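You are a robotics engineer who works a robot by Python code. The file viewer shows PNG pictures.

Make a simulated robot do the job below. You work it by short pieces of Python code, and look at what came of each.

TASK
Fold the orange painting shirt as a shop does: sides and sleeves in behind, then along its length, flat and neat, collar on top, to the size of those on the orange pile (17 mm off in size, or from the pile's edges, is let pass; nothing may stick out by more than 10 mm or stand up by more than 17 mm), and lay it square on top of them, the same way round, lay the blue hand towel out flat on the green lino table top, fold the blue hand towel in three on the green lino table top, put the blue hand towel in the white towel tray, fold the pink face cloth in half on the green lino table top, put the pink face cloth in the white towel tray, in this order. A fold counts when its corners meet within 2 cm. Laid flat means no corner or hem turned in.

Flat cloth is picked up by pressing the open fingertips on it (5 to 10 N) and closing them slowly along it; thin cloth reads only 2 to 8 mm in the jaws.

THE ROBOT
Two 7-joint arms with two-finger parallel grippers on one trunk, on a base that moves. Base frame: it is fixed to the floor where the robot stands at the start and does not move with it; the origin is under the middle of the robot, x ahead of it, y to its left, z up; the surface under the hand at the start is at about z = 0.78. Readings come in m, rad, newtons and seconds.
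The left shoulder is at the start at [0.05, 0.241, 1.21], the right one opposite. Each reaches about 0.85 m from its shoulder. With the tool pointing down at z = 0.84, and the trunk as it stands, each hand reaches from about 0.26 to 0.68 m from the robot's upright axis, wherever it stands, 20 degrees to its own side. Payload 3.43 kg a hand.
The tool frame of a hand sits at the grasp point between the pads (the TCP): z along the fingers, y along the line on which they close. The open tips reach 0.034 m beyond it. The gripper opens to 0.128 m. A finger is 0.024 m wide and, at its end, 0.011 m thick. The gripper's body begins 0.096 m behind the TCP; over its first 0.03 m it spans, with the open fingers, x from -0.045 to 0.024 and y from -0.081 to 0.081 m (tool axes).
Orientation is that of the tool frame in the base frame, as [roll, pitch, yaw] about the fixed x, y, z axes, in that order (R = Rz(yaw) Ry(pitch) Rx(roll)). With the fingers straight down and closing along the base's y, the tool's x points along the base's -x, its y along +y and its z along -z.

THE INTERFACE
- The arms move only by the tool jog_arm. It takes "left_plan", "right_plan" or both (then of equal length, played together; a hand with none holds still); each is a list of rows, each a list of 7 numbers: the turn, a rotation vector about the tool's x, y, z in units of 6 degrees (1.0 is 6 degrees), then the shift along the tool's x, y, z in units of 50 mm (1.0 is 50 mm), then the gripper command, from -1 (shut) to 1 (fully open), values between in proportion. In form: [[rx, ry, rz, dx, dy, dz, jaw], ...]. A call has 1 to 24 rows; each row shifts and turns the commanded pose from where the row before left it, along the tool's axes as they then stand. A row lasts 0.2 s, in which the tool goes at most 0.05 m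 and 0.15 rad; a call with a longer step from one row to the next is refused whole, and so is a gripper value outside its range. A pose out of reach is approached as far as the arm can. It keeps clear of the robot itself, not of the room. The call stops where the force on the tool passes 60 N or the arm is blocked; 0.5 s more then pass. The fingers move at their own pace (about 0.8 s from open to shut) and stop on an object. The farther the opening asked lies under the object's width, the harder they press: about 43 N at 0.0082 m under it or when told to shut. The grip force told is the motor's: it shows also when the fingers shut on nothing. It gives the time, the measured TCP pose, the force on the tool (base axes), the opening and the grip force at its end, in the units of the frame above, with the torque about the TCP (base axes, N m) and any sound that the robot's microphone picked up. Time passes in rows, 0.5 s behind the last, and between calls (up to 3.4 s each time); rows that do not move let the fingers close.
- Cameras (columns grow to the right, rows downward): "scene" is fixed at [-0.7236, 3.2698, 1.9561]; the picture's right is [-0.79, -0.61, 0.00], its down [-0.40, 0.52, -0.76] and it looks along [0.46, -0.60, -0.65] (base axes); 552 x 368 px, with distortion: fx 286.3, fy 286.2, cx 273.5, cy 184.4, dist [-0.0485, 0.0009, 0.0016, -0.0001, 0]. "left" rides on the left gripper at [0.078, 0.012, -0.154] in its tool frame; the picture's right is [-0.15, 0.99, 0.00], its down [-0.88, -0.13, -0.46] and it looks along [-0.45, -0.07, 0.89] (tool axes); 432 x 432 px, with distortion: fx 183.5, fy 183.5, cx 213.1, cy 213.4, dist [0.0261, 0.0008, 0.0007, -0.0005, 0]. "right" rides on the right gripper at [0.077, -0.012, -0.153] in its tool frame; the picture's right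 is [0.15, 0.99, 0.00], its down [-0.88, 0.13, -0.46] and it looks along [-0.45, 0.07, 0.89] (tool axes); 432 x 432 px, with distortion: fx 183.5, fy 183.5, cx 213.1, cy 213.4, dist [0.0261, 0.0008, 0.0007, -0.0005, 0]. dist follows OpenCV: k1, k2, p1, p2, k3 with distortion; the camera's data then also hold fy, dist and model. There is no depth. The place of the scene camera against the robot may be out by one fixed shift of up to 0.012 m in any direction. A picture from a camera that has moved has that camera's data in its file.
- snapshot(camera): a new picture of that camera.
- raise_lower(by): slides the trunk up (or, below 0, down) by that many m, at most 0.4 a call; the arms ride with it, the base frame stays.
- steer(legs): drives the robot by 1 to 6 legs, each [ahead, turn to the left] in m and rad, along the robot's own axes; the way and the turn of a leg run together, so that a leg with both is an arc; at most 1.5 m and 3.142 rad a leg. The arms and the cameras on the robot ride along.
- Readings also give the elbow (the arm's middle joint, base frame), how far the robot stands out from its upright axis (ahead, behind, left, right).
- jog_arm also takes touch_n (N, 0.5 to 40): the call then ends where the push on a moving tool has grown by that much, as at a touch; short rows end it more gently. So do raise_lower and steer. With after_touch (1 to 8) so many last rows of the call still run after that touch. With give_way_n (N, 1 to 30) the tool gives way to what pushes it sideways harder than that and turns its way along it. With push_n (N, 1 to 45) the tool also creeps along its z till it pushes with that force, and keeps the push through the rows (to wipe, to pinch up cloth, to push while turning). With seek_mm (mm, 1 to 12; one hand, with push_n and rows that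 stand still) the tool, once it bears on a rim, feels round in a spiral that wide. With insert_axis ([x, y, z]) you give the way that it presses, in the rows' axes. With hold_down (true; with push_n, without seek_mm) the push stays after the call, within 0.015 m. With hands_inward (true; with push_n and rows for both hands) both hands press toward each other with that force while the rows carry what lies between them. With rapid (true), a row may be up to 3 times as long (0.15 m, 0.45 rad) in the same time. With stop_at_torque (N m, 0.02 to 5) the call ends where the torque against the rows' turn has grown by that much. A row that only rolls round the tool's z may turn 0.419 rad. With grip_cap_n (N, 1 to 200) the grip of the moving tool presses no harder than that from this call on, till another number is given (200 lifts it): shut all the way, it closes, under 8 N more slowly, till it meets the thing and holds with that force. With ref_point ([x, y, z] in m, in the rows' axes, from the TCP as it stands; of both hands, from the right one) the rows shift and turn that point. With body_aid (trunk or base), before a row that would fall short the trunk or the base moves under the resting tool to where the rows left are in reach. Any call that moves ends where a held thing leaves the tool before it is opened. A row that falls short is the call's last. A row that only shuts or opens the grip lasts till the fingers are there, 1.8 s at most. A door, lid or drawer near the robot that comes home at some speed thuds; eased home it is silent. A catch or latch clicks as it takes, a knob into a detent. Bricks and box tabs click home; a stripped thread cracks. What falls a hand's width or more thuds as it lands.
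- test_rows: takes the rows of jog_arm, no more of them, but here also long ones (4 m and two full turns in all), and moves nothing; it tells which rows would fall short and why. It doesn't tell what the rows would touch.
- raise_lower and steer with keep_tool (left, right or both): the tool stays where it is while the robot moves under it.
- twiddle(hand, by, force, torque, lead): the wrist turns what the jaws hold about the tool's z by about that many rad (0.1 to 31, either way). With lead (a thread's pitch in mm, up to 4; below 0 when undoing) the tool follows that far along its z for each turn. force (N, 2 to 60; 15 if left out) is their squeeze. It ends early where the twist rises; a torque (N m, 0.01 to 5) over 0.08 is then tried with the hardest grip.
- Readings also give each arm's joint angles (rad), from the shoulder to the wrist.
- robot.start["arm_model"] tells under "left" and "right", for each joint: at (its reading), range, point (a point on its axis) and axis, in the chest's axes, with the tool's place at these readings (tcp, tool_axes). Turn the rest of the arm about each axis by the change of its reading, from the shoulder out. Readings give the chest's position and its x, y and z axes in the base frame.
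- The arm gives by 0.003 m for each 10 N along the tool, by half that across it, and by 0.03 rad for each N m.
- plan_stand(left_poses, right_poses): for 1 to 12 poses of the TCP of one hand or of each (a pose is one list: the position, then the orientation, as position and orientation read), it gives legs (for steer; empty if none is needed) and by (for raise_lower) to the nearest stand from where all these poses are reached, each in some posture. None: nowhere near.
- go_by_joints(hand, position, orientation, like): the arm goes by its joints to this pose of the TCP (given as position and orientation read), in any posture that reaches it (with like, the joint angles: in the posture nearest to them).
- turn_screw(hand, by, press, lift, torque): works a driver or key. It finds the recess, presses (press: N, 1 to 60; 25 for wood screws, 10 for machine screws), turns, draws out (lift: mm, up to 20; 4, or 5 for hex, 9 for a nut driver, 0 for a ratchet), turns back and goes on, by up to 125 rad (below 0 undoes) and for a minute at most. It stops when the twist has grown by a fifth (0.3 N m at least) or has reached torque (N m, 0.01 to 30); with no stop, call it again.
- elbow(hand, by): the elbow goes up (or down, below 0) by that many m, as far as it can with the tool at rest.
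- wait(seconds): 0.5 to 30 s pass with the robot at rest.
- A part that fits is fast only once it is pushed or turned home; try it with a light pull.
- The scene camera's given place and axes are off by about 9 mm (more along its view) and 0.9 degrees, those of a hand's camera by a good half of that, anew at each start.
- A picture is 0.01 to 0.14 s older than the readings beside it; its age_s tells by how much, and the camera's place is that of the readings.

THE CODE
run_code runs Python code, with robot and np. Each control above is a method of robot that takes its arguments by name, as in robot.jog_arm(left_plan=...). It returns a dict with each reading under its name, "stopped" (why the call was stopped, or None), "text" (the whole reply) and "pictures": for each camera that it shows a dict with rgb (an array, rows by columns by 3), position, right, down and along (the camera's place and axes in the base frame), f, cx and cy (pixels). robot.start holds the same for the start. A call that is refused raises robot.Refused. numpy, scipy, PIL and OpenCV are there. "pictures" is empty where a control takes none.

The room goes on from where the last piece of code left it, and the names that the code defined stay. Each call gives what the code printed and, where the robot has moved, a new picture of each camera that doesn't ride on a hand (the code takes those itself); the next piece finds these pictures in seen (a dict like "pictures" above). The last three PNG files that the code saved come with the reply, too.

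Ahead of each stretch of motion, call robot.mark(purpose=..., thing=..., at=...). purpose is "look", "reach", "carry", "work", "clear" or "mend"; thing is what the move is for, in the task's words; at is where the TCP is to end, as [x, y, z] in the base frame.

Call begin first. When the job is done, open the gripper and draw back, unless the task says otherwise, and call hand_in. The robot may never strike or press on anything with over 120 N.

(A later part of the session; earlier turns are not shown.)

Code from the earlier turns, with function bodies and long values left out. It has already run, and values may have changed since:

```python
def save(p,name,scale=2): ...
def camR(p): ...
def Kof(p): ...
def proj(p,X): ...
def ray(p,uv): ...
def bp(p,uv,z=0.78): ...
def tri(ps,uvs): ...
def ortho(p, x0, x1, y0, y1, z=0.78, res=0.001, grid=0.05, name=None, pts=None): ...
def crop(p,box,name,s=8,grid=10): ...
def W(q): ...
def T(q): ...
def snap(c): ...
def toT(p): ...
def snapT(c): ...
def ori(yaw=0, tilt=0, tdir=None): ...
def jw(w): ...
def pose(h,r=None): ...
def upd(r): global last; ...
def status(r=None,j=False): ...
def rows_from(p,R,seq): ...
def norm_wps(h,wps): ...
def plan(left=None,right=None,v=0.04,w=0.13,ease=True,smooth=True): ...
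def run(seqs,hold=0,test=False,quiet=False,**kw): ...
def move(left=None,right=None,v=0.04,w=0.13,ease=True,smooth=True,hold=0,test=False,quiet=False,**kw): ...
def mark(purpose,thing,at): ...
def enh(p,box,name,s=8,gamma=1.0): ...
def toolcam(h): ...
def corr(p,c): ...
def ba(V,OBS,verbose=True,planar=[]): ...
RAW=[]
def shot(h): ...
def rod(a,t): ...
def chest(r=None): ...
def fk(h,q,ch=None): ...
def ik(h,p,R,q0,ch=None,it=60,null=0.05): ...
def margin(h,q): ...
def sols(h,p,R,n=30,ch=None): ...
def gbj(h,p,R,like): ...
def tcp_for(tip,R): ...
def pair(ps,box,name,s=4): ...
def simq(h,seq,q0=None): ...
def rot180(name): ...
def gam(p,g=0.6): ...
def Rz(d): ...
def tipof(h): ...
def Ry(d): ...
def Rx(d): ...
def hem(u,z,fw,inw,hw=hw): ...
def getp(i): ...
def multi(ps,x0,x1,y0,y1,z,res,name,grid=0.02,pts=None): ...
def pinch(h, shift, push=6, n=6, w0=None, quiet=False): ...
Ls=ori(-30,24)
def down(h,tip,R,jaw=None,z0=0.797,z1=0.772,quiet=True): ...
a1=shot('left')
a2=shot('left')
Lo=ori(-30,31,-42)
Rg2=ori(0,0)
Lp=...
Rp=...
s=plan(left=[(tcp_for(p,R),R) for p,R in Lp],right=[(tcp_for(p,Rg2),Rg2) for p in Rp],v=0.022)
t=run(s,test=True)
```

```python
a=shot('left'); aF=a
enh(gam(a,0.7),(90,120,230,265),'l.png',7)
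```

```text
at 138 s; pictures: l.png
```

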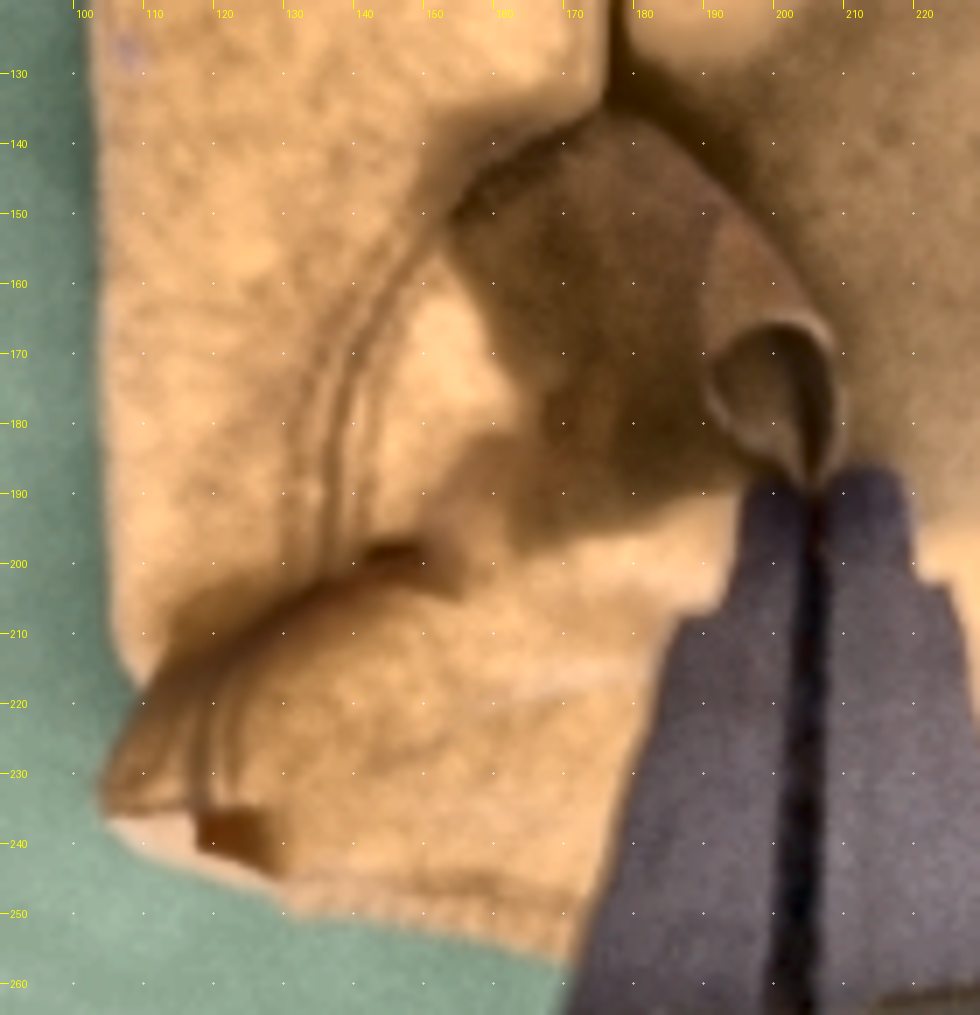

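```python
Lq=ori(18,8,15)
mark('work','orange painting shirt',tcp_for([0.672,0.329,0.795],Lq))
move(left=[(tcp_for([0.672,0.329,0.795],Lq),Lq)],v=0.008)
a=shot('left')
multi([gam(aF,0.7),gam(a,0.7)],0.55,0.85,0.17,0.40,0.79,0.00035,'s.png')
```

```text
left p [0.6676 0.3275 0.8283] z [ 0.13  0.03 -0.99] y [-0.3   0.95 -0.01] F [ 4.1 -0.8 -0.1] w 0.0026 f 37.9 
right p [0.4046 0.2587 0.828 ] z [ 0.01  0.   -1.  ] y [0. 1. 0.] F [ 0.7 -1.3 -0.8] w 0.0029 f 41.9 
t 138.7 stopped None chest [0.105 0.276 1.21 ]
  | left joints allow a turn about the tool's z of: [4.189, -2.269]
at 139 s; pictures: scene, s.png
```

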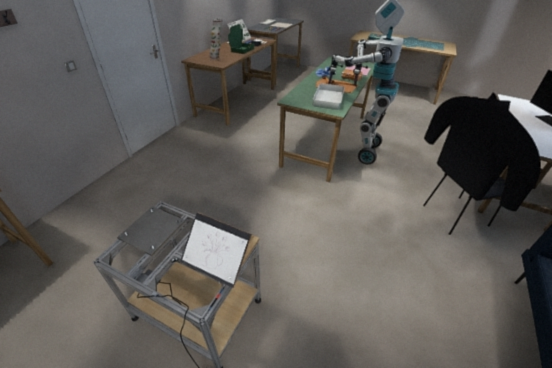

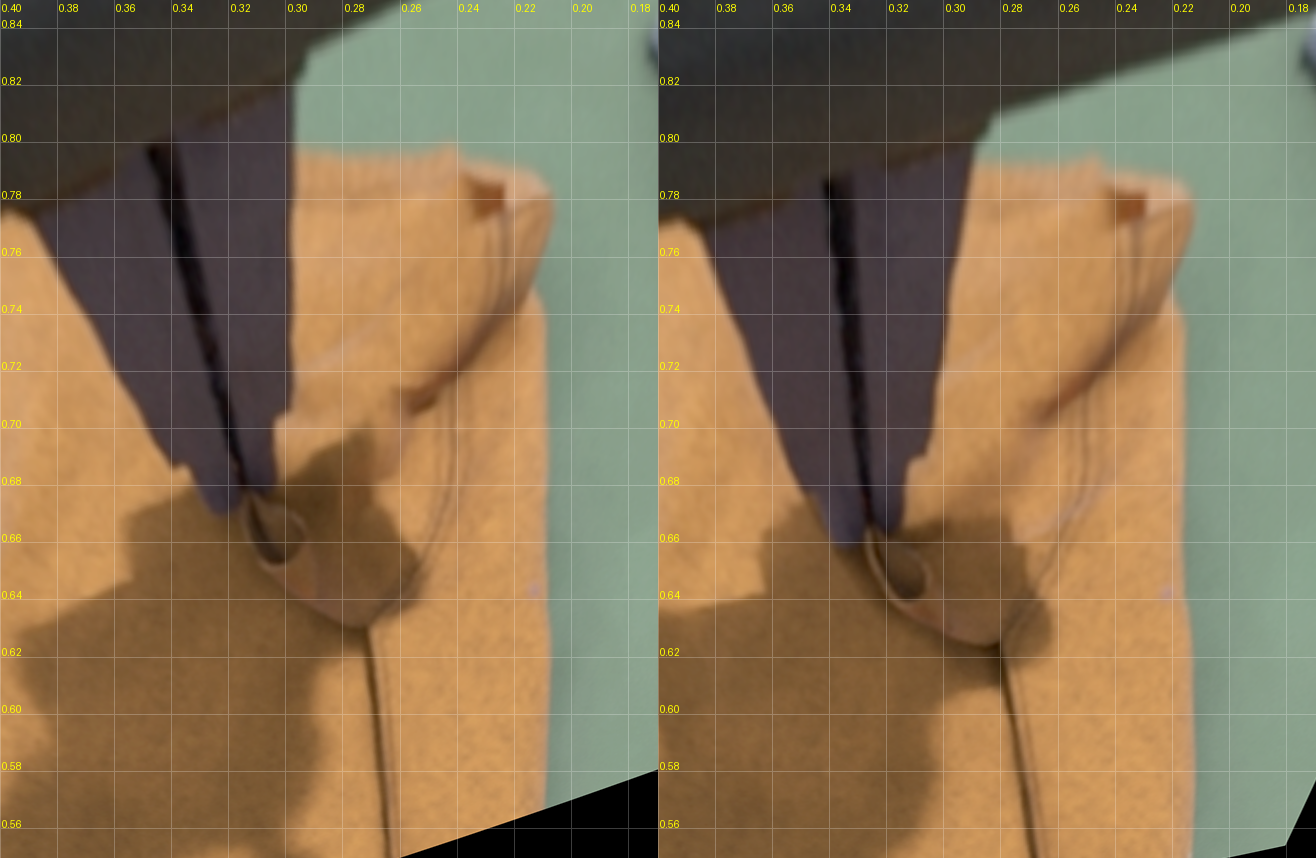

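```python
tl,tr=tipof('left'),tipof('right'); Rl=pose('left')[1]; Rr=pose('right')[1]
yl=Rl[:,1]*[1,1,0]; yr=Rr[:,1]*[1,1,0]
mark('clear','orange painting shirt',tcp_for(tl+0.04*yl+[0,0,0.08],Rl))
o=jw(0.03)
move(left=[(tcp_for(tl+0.013*yl+[0,0,0.002],Rl),Rl,o)],right=[(tcp_for(tr+0.013*yr+[0,0,0.002],Rr),Rr,o)],v=0.005,ease=False,quiet=True)
Lv=ori(0,10)
move(left=[(tcp_for(tl+0.04*yl+[0,0,0.004],Rl),Rl),(tcp_for(tl+0.055*yl+[0,0,0.03],Rl),Rl),(tcp_for([0.70,0.42,0.90],Lv),Lv,jw(0.07))],
     right=[(tcp_for(tr+0.04*yr+[0,0,0.004],Rr),Rr),(tcp_for(tr+0.05*yr+[0,0,0.03],Rr),Rr),(tcp_for([0.47,0.26,0.90],ori(15,15)),ori(15,15),jw(0.128))],v=0.022)
a=shot('left');b=shot('right')
save(gam(a,0.7),'l.png');save(b,'r.png')
multi([gam(a,0.7),b],0.35,0.85,0.15,0.55,0.79,0.0006,'s.png')
```

```text
left p [0.6948 0.4201 0.9327] z [ 0.17 -0.   -0.99] y [-0.  1. -0.] F [-0.3 -1.5 -0.7] w 0.0696 f 0.1 
right p [0.4627 0.2572 0.9327] z [ 0.25  0.07 -0.97] y [-0.26  0.96  0.  ] F [-0.2  1.2 -0.4] w 0.1281 f 0.1 
t 142.0 stopped None chest [0.105 0.276 1.21 ]
  | left joints allow a turn about the tool's z of: [3.84, -2.269] | right joints allow a turn about the tool's z of: [1.745, -4.712]
at 142 s; pictures: scene, l.png, r.png, s.png
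```

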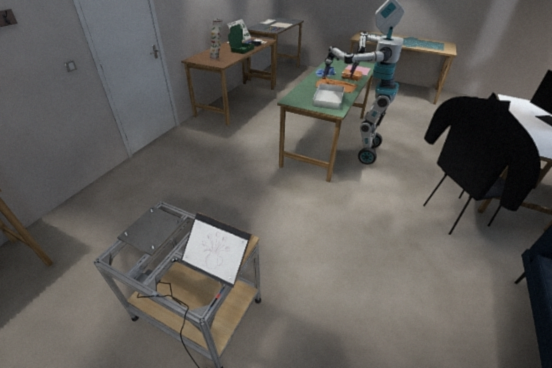

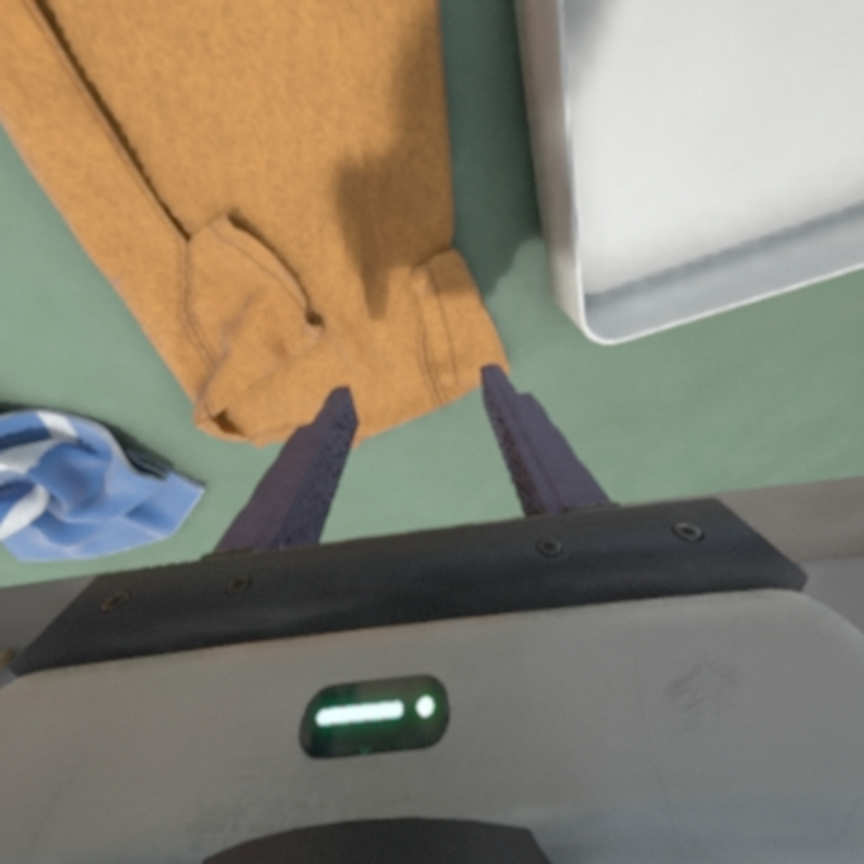

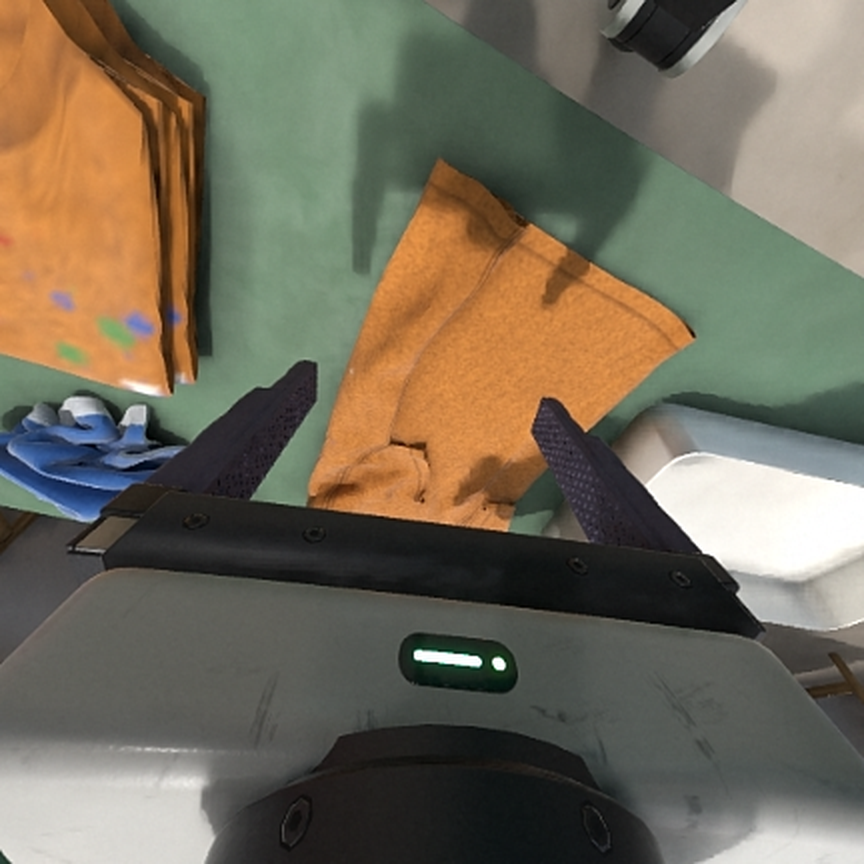

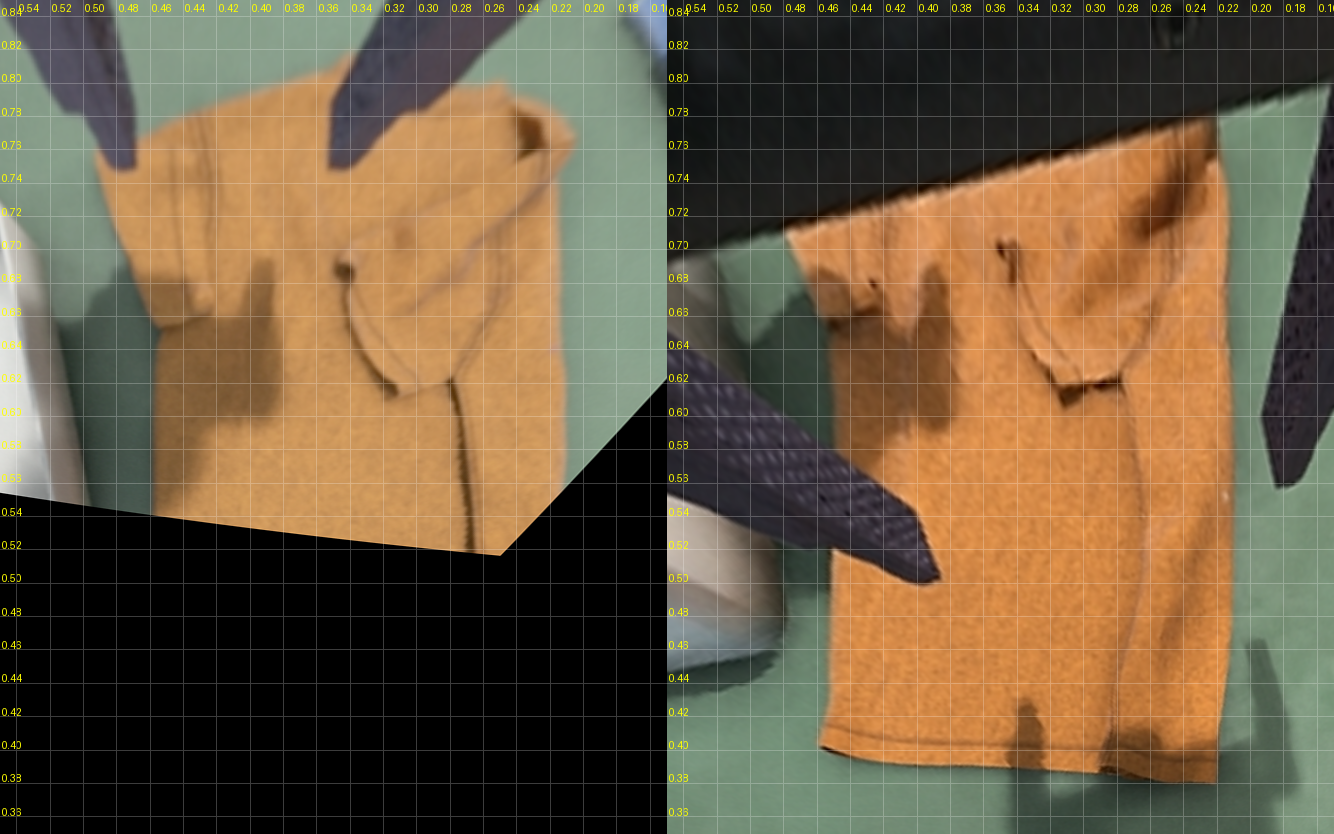

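```python
aprev=getp([i for i,(h,p) in enumerate(RAW) if h=='left'][-2])
multi([gam(aprev,0.8),gam(a,0.8),b],0.63,0.80,0.39,0.52,0.79,0.00028,'s.png',grid=0.01)
for yaw,tl_,tip in [(0,0,[0.42,0.44,0.782]),(30,15,[0.42,0.44,0.785]),(40,25,[0.42,0.44,0.787]),(30,32,[0.735,0.44,0.79]),(30,40,[0.725,0.53,0.80])]:
    Rr=ori(yaw,tl_); s=plan(right=[(tcp_for(np.array(tip)+[0,0,0.05],Rr),Rr),(tcp_for(tip,Rr),Rr)]); print(yaw,tl_,tip,simq('right',s['right'])); run(s,test=True)
```

```text
0 0 [0.42, 0.44, 0.782] (array([ 1.25, -0.28, -1.78,  1.33,  1.29, -1.39,  1.68]), np.float64(0.0), np.float64(0.12), array([0.43, 0.15, 1.11]))
TEST 9 every row is in reach
30 15 [0.42, 0.44, 0.785] (array([ 1.25, -0.2 , -1.86,  1.62,  0.98, -1.33,  1.45]), np.float64(0.0), np.float64(0.19), array([0.44, 0.12, 1.11]))
TEST 9 every row is in reach
40 25 [0.42, 0.44, 0.787] (array([ 1.23, -0.11, -1.92,  1.79,  0.72, -1.28,  1.44]), np.float64(0.0), np.float64(0.26), array([0.44, 0.1 , 1.1 ]))
TEST 9 every row is in reach
30 32 [0.735, 0.44, 0.79] (array([ 1.19, -0.26, -1.6 ,  0.64,  0.98, -0.83,  0.59]), np.float64(0.0), np.float64(0.14), array([0.43, 0.14, 1.1 ]))
TEST 14 right hand would fall short: row 9, 10, 11 (row 9: the arm would meet the other arm; short by 0.013 m and 0.017 rad; another posture of the arm reaches the last pose; with body_aid the robot looks for a place from which the rows are in reach)
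30 40 [0.725, 0.53, 0.8] (array([ 1.14, -0.4 , -1.63,  0.46,  0.78, -0.72,  0.76]), np.float64(0.0936), np.float64(0.0), array([0.41, 0.18, 1.09]))
TEST 16 right hand would fall short: row 7, 8, 9, 10, 11, 12, 13 (row 7: the arm would meet the other arm; short by 0.019 m and 0.017 rad; no clear posture reaches the last pose from here; it does with the base 0.1 m ahead and 0.0 to the left and the trunk moved by -0.15; with body_aid the robot looks for a place from which the rows are in reach)
at 142 s; pictures: scene, s.png
```

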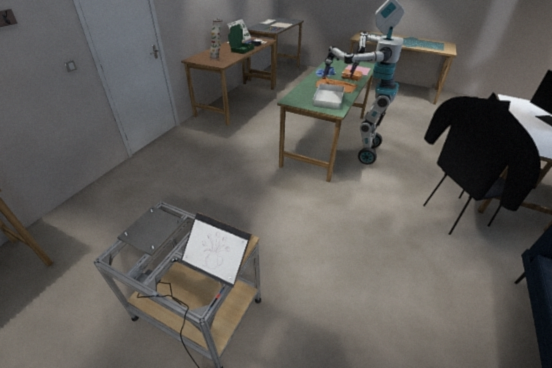

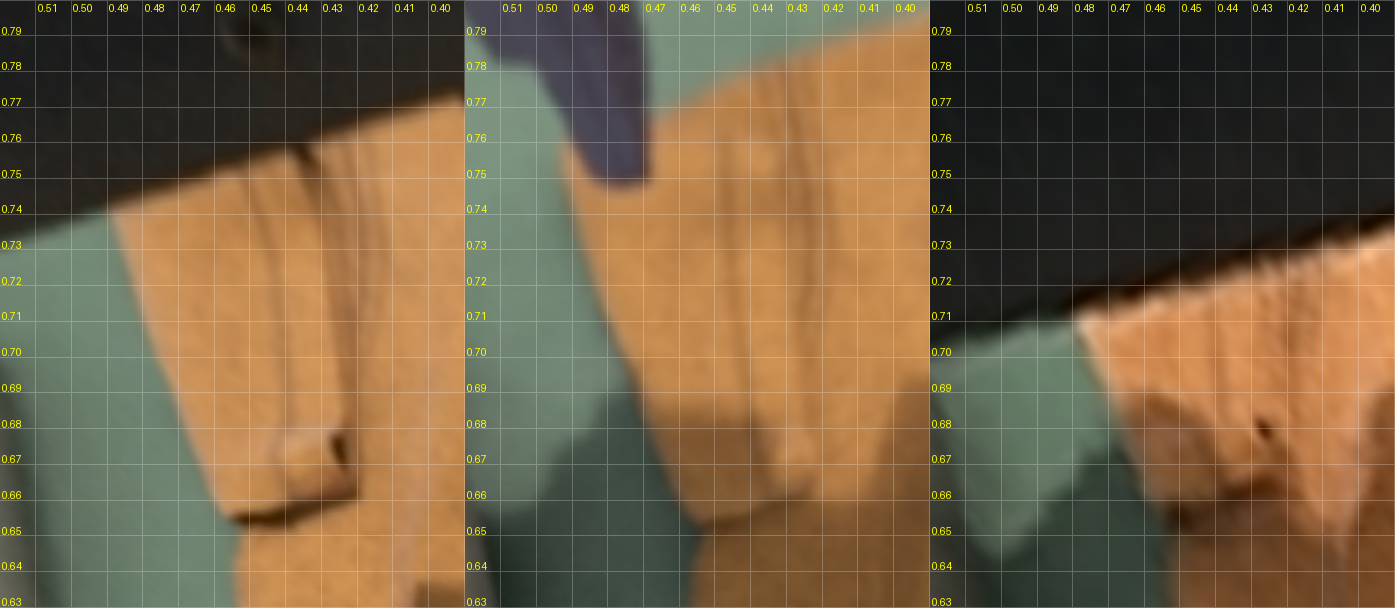

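```python
Lg=ori(5,8,0); Rg=ori(0,3,-90)
s=plan(left=[(tcp_for([0.743,0.438,0.83],Lg),Lg,jw(0.042)),(tcp_for([0.743,0.438,0.805],Lg),Lg)],right=[(tcp_for([0.425,0.42,0.86],ori(3,3)),ori(3,3),jw(0.04)),(tcp_for([0.42,0.447,0.815],Rg),Rg)],v=0.028)
t=run(s,test=True)
if 'short' not in t['text']:
    mark('reach','orange painting shirt',tcp_for([0.743,0.438,0.788],Lg))
    run(s)
    a=shot('left');b=shot('right')
    ortho(gam(a,0.7),0.68,0.80,0.39,0.51,z=0.79,res=0.0002,grid=0.01,name='l.png')
    ortho(gam(b,0.7),0.37,0.47,0.39,0.50,z=0.785,res=0.0002,grid=0.01,name='r.png')
    status(j=True)
```

```text
TEST 10 right hand would fall short: row 9, 10 (row 9: the arm would meet the robot's body; short by 0.006 m and 0.017 rad; no clear posture reaches the last pose from here; it does with the tool turned by [0.157, 0.209, -0.017] rad about the base axes; with body_aid the robot looks for a place from which the rows are in reach)
at 142 s; pictures: scene
```

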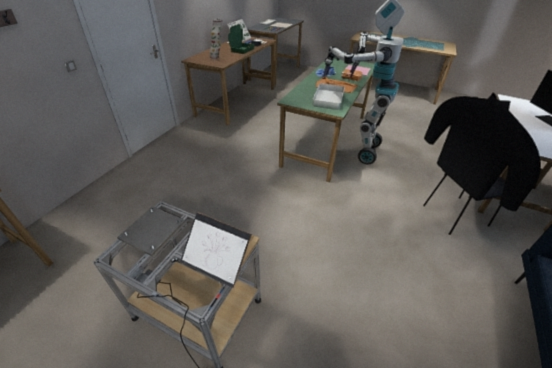

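```python
Rg=ori(15,11)
s=plan(left=[(tcp_for([0.743,0.438,0.83],Lg),Lg,jw(0.042)),(tcp_for([0.743,0.438,0.805],Lg),Lg)],right=[(tcp_for([0.425,0.42,0.86],Rg),Rg,jw(0.04)),(tcp_for([0.423,0.447,0.815],Rg),Rg)],v=0.028)
t=run(s,test=True)
if 'short' not in t['text']:
    mark('reach','orange painting shirt',tcp_for([0.743,0.438,0.788],Lg))
    run(s)
    a=shot('left');b=shot('right')
    ortho(gam(a,0.7),0.68,0.80,0.39,0.51,z=0.79,res=0.0002,grid=0.01,name='l.png')
    ortho(gam(b,0.7),0.37,0.47,0.39,0.50,z=0.785,res=0.0002,grid=0.01,name='r.png')
    status(j=True)
```

```text
TEST 10 every row is in reach
left p [0.7379 0.4384 0.8389] z [ 0.14 -0.   -0.99] y [-0.08  1.   -0.01] F [ 0.3 -1.  -0.2] w 0.0416 f 0.0 
right p [0.4164 0.4454 0.8478] z [ 0.19  0.05 -0.98] y [-0.26  0.97 -0.  ] F [ 1.8 -1.  -0.3] w 0.0403 f 0.1 
t 144.5 stopped None chest [0.105 0.276 1.21 ]
  | left joints allow a turn about the tool's z of: [3.665, -2.443] | right joints allow a turn about the tool's z of: [1.396, -0.349]
left p [0.7379 0.4384 0.8389] z [ 0.14 -0.   -0.99] y [-0.08  1.   -0.01] F [ 0.3 -1.  -0.2] w 0.0416 f 0.0 ('q', [1.297, 0.234, -1.491, 0.801, 1.292, -1.278, 0.654], 'elb', array([0.44, 0.58, 1.13]))
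right p [0.4164 0.4454 0.8478] z [ 0.19  0.05 -0.98] y [-0.26  0.97 -0.  ] F [ 1.8 -1.  -0.3] w 0.0403 f 0.1 ('q', [1.401, -0.302, -1.861, 1.518, 1.22, -1.346, 1.67], 'elb', array([0.44, 0.15, 1.16]))
t 144.5 stopped None chest [0.105 0.276 1.21 ]
  | left joints allow a turn about the tool's z of: [3.665, -2.443] | right joints allow a turn about the tool's z of: [1.396, -0.349]
at 144 s; pictures: scene, l.png, r.png
```

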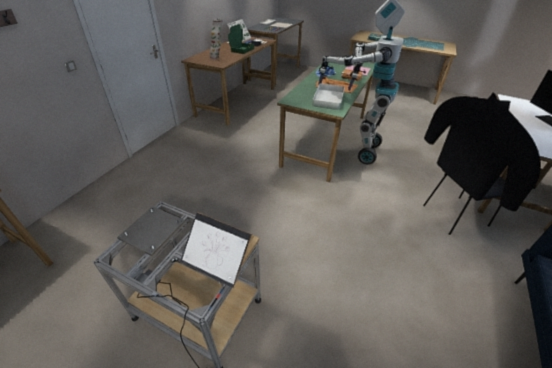

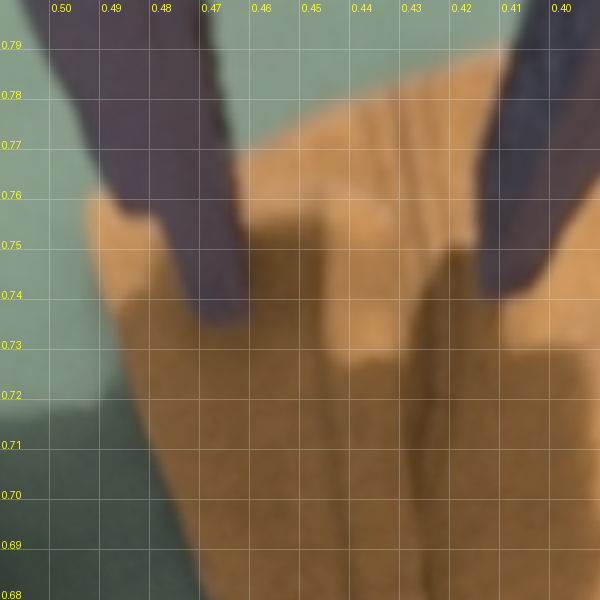

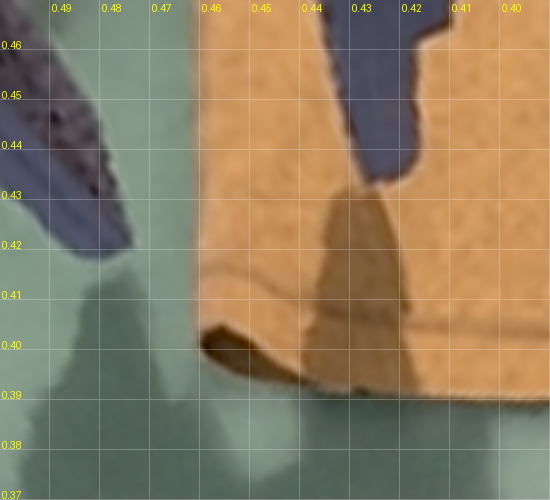

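```python
down('right',[0.421,0.448],Rg,z0=0.798)
pinch('right',-0.012*Rg[:,1],push=6,quiet=True)
move(left=[(tcp_for([0.747,0.439,0.788],Lg),Lg)],v=0.008,hold=1,quiet=True)
print(tipof('left'))
a1=shot('left')
pinch('left',0.008*Lg[:,1],push=0)
a2=shot('left'); b=shot('right'); pair([gam(a1,0.6),gam(a2,0.6)],(150,120,290,250),'l.png',5)
crop(gam(b,0.7),(150,120,290,250),'r.png',5)
print(tipof('left'),tipof('right'))
```

```text
right touch at [0.4209 0.4485 0.785 ] True
[0.74660243 0.43925504 0.78793577]
left p [0.7417 0.4475 0.8212] z [ 0.14 -0.   -0.99] y [-0.08  1.   -0.01] F [ 0.4  0.1 -0.2] w 0.0035 f 36.9 
right p [0.4182 0.4358 0.8179] z [ 0.19  0.05 -0.98] y [-0.26  0.96  0.  ] F [-1.9  1.9  5.9] w 0.0029 f 38.0 
t 152.0 stopped None chest [0.104 0.276 1.21 ]
  | left joints allow a turn about the tool's z of: [3.491, -2.443]
[0.74652452 0.44743045 0.78754009] [0.42444487 0.4376002  0.78453802]
at 152 s; pictures: scene, l.png, r.png
```

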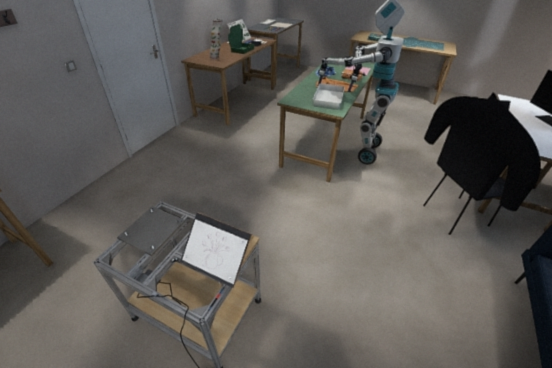

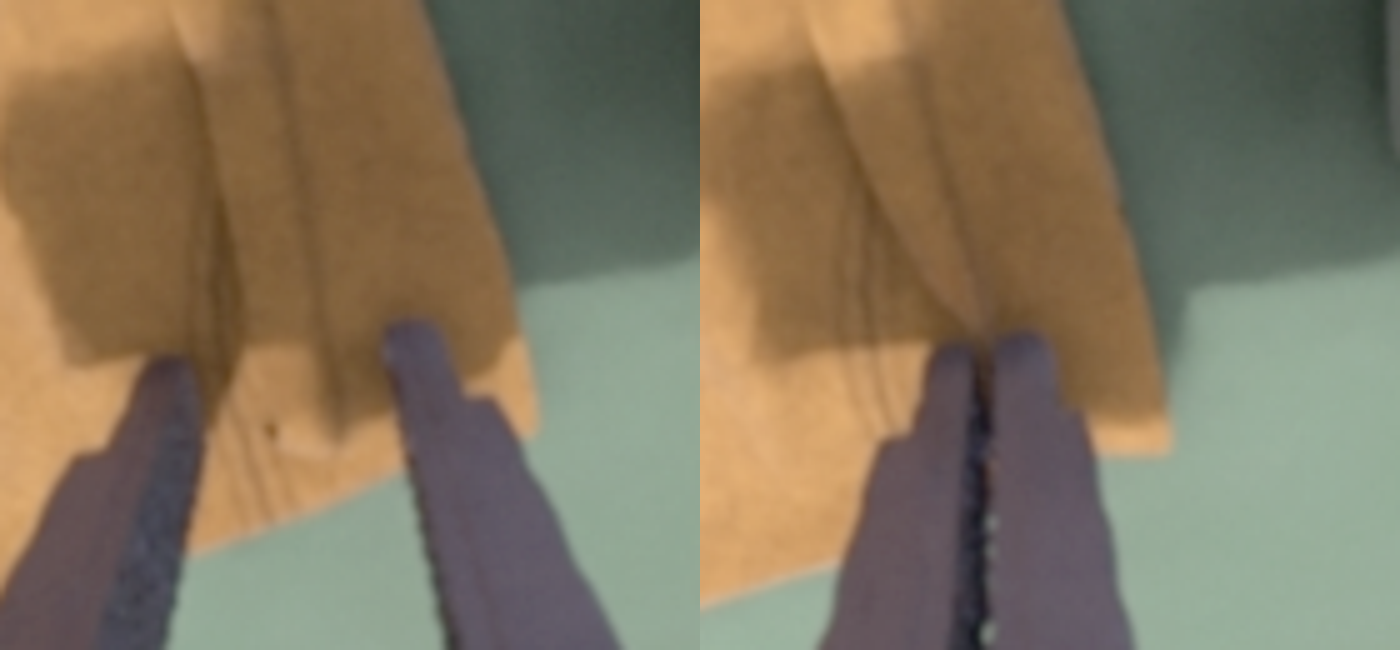

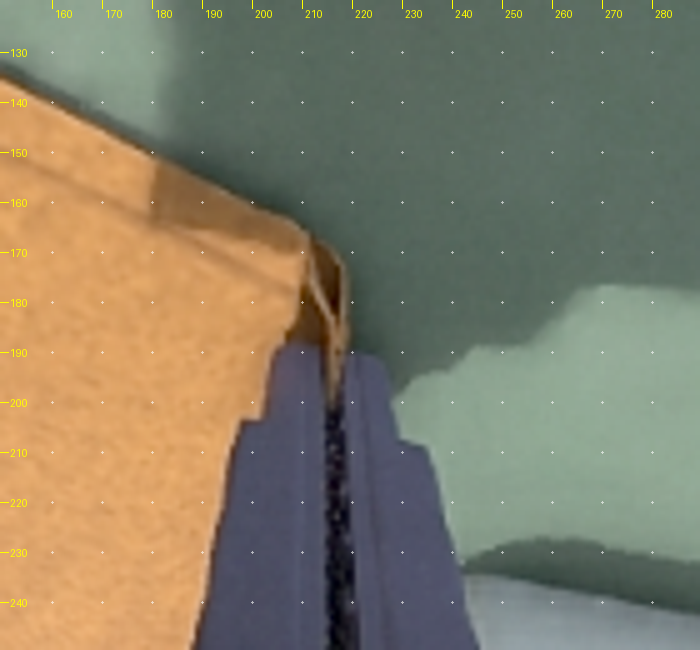

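```python
Lp=[((0.74,0.456,0.83),ori(5,9,0)),((0.73,0.44,0.885),ori(0,9,0)),((0.724,0.387,0.906),ori(-8,11,-5)),((0.724,0.32,0.889),ori(-17,13,-15)),((0.724,0.275,0.846),ori(-24,16,-24)),((0.724,0.258,0.801),ori(-28,17,-28))]
Rp=[((0.4245,0.431,0.803),ori(12,10)),((0.4245,0.413,0.818),ori(8,8)),((0.4245,0.392,0.824),ori(2,5)),((0.4245,0.372,0.82),ori(-4,3)),((0.4245,0.358,0.808),ori(-9,2)),((0.4245,0.353,0.795),ori(-12,0))]
s=plan(left=[(tcp_for(p,R),R) for p,R in Lp],right=[(tcp_for(p,R),R) for p,R in Rp],v=0.022)
for h in s: print(simq(h,s[h]))
t=run(s,test=True)
if 'short' not in t['text']:
    mark('work','orange painting shirt',tcp_for(*Lp[-1]))
    run(s)
    a=shot('left');b=shot('right')
    save(gam(a,0.7),'l.png')
    multi([gam(a,0.7),b],0.35,0.85,0.12,0.52,0.79,0.0006,'s.png')
```

```text
(array([ 1.26, -0.  , -1.53,  0.85,  1.2 , -1.12,  0.39]), np.float64(0.0), np.float64(0.4), array([0.44, 0.5 , 1.12]))
(array([ 1.25,  0.02, -1.74,  1.68,  1.23, -1.44,  1.94]), np.float64(0.0), np.float64(0.16), array([0.45, 0.06, 1.11]))
TEST 17 every row is in reach
left p [0.716  0.2617 0.8342] z [ 0.26 -0.14 -0.96] y [ 0.47  0.88 -0.  ] F [ 0.6 -1.5  0.7] w 0.0035 f 36.3 
right p [0.4249 0.3523 0.8272] z [-0. -0. -1.] y [ 0.21  0.98 -0.  ] F [0.6 0.3 2.7] w 0.0027 f 37.8 
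t 155.8 stopped None chest [0.105 0.276 1.211]
  | left joints allow a turn about the tool's z of: [3.316, -2.793] | right joints allow a turn about the tool's z of: [1.571, -4.887]
at 156 s; pictures: scene, l.png, s.png
```

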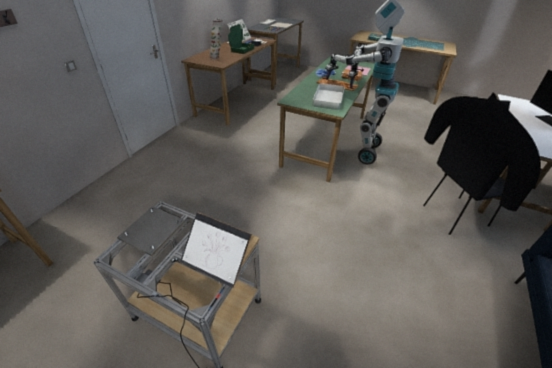

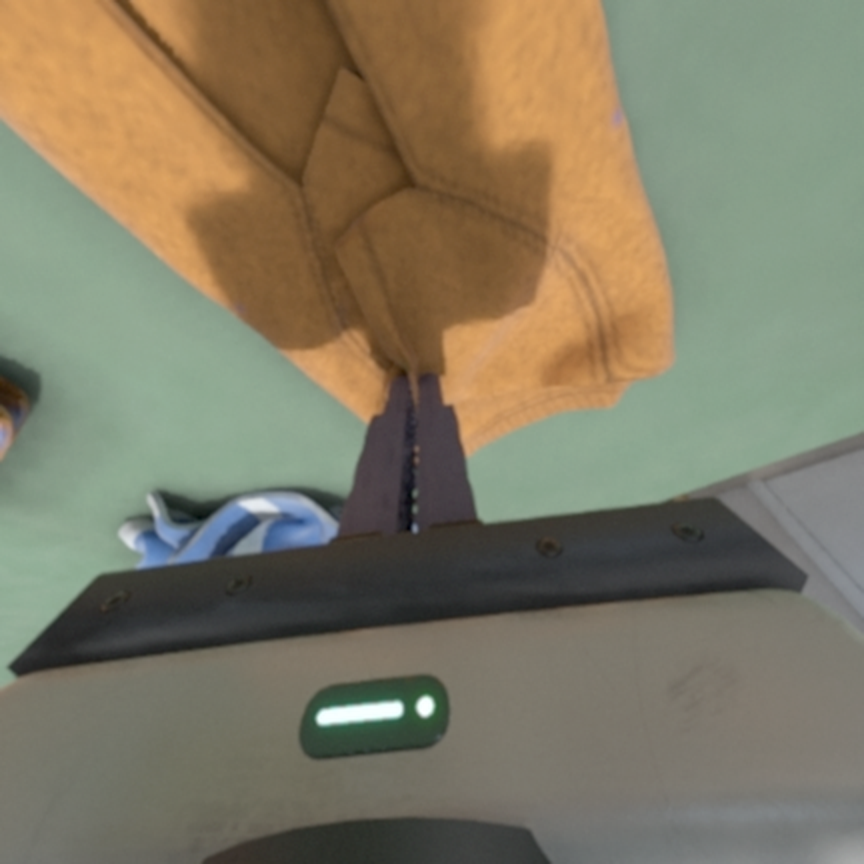

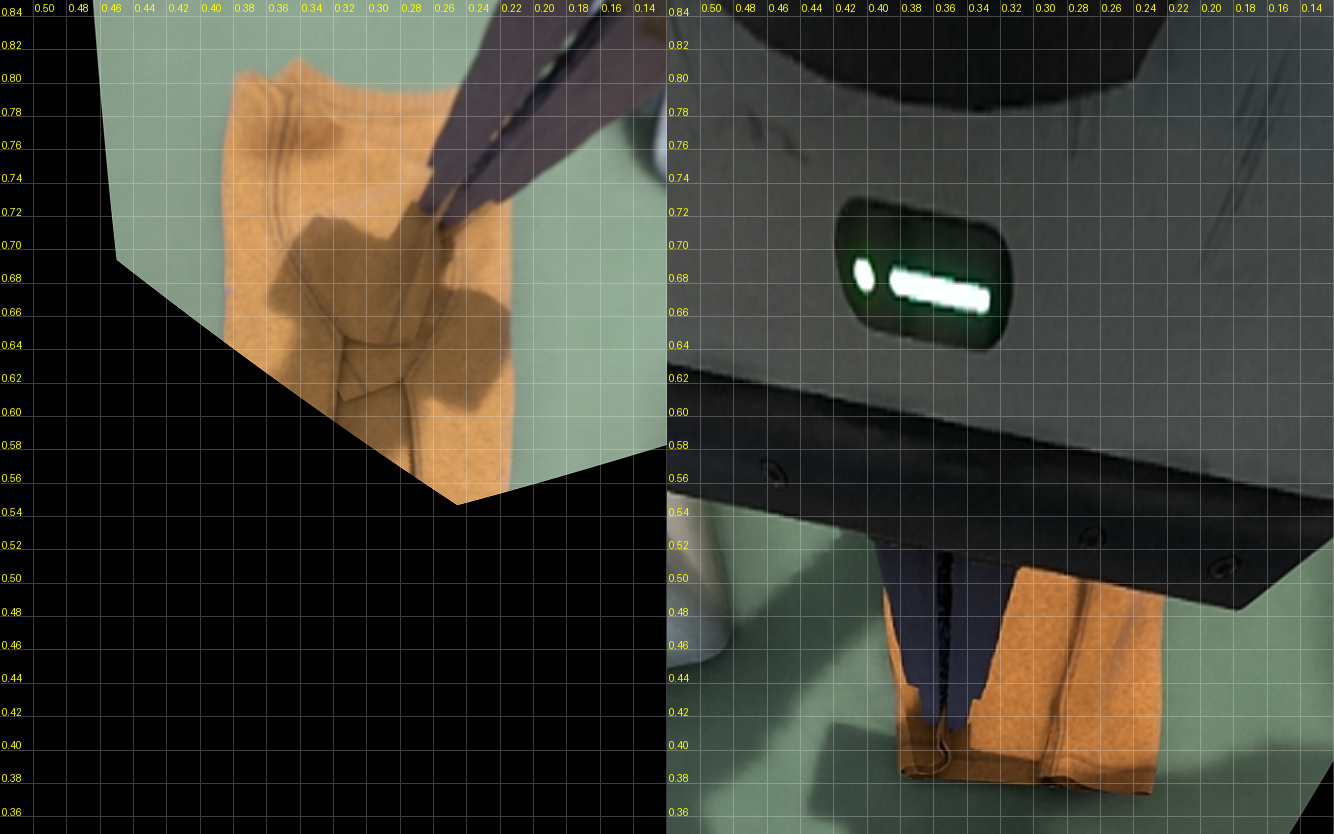

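```python
tl,tr=tipof('left'),tipof('right'); Rl=pose('left')[1]; Rr=pose('right')[1]
yl=-Rl[:,1]*[1,1,0]; yr=-Rr[:,1]*[1,1,0]
o=jw(0.026)
Lv=ori(-35,20); Rv=ori(35,22)
Lw=[(tcp_for(tl+0.024*yl+[0,0,0.008],Rl),Rl),(tcp_for(tl+0.028*yl+[0,0,0.04],Rl),Rl),(tcp_for([0.72,0.33,0.90],Rl),Rl,jw(0.09)),(tcp_for([0.74,0.39,0.90],Lv),Lv)]
Rw_=[(tcp_for(tr+0.035*yr+[0,0,0.004],Rr),Rr),(tcp_for(tr+0.045*yr+[0,0,0.035],Rr),Rr),(tcp_for([0.50,0.20,0.90],ori(10,10)),ori(10,10),jw(0.09)),(tcp_for([0.70,0.20,0.90],Rv),Rv)]
t=move(left=Lw,right=Rw_,v=0.025,test=True)
if 'short' not in t['text']:
    mark('reach','orange painting shirt',tcp_for([0.74,0.39,0.90],Lv))
    move(left=[(tcp_for(tl+0.011*yl+[0,0,0.002],Rl),Rl,o)],right=[(tcp_for(tr+0.011*yr+[0,0,0.002],Rr),Rr,o)],v=0.005,ease=False,quiet=True)
    move(left=Lw,right=Rw_,v=0.028)
    a=shot('left');b=shot('right')
    save(gam(a,0.7),'l.png');save(b,'r.png')
    multi([gam(a,0.7),b],0.50,0.86,0.15,0.45,0.79,0.0004,'s.png')
```

```text
TEST 18 every row is in reach
left p [0.7304 0.3966 0.9314] z [ 0.28 -0.2  -0.94] y [ 0.57  0.82 -0.01] F [-0.4 -1.8  0. ] w 0.0898 f 0.1 
right p [0.6894 0.1925 0.9309] z [ 0.3   0.21 -0.93] y [-0.57  0.82  0.  ] F [-0.7 -0.8  0.1] w 0.09 f 0.1 
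t 160.3 stopped None chest [0.105 0.276 1.21 ]
  | left joints allow a turn about the tool's z of: [3.142, -2.967] | right joints allow a turn about the tool's z of: [2.618, -3.316]
at 160 s; pictures: scene, l.png, r.png, s.png
```

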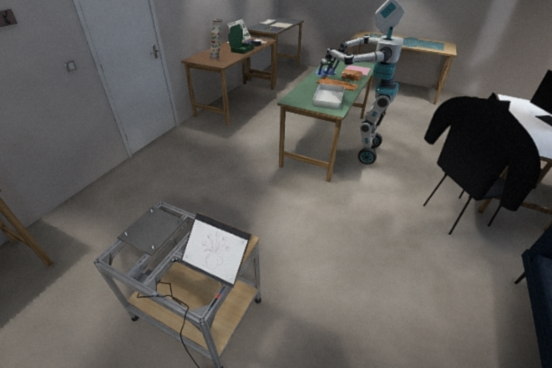

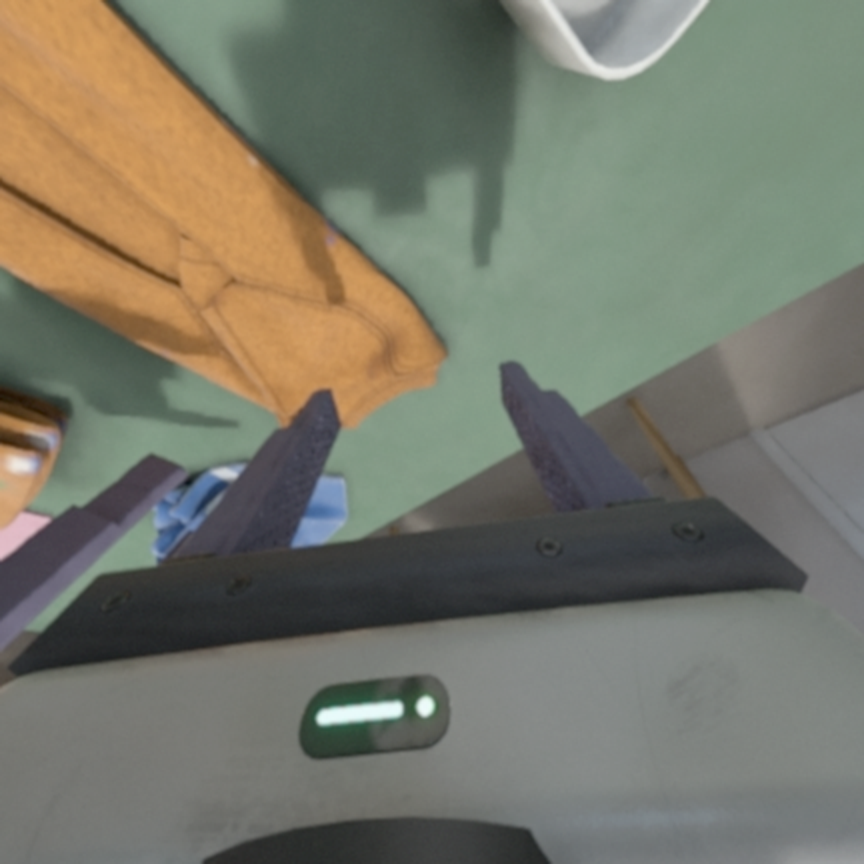

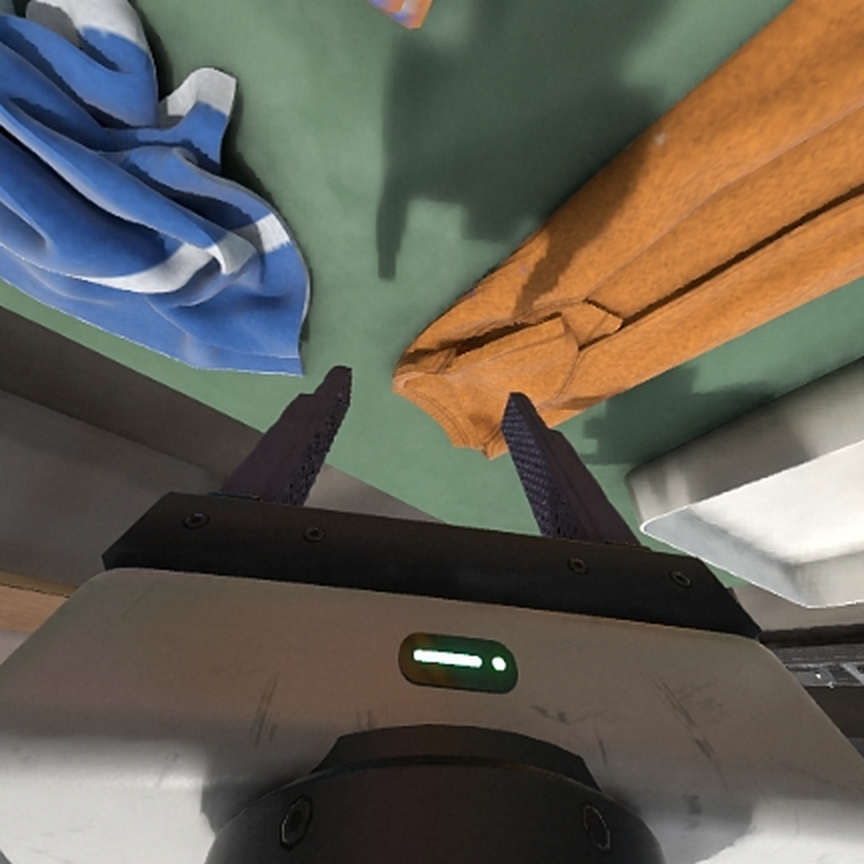

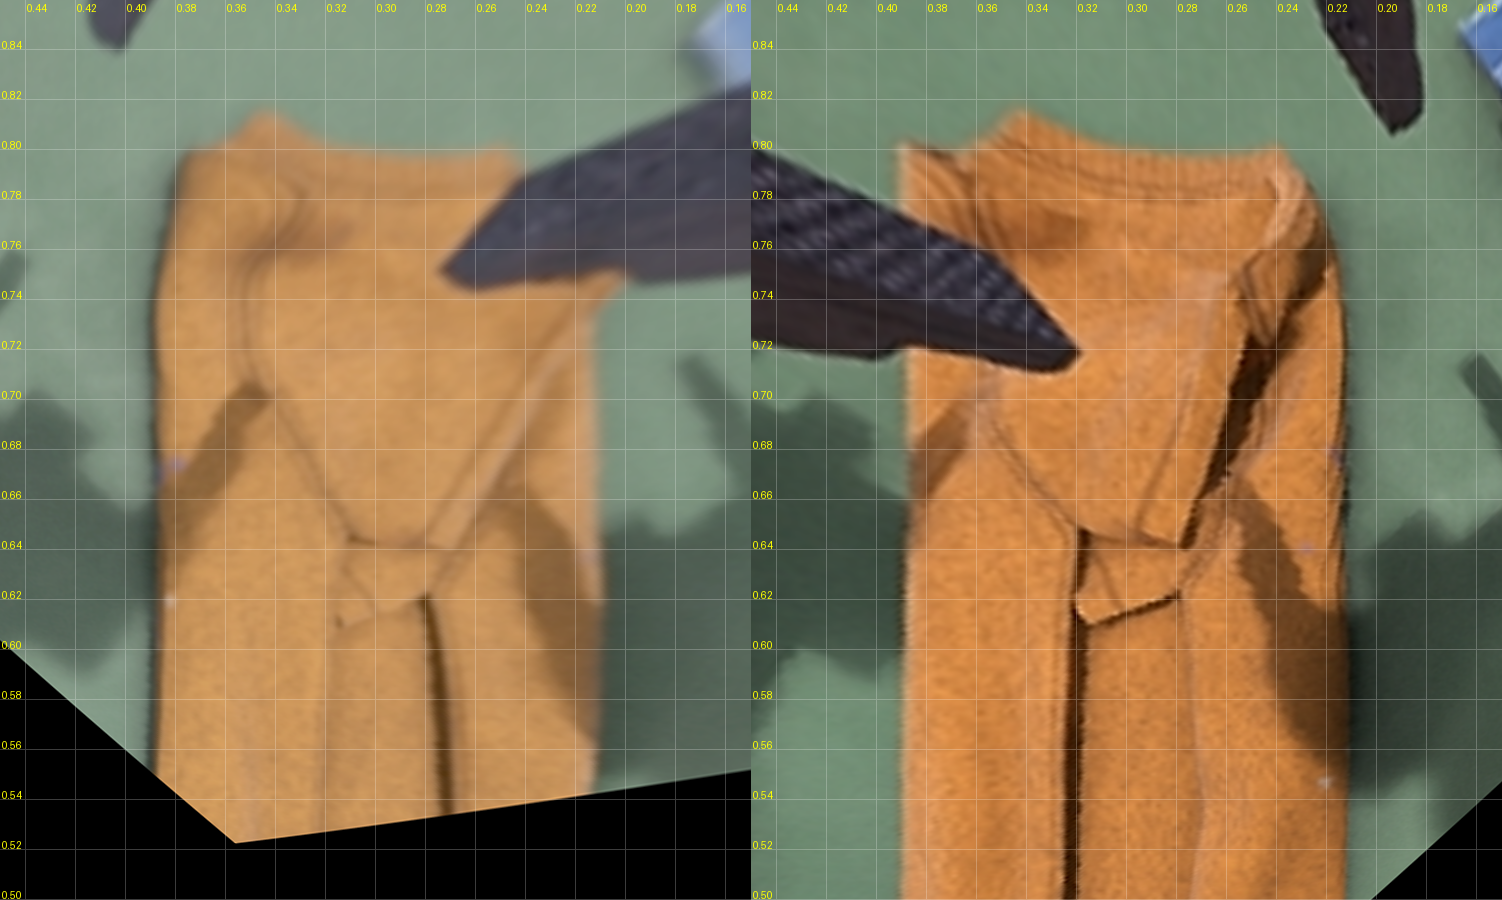

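```python
a=shot('left');b=shot('right'); aH,bH=a,b
enh(gam(b,0.7),(188,135,320,240),'r.png',9)
enh(gam(a,0.7),(80,105,235,225),'l.png',8)
```

```text
at 160 s; pictures: r.png, l.png
```

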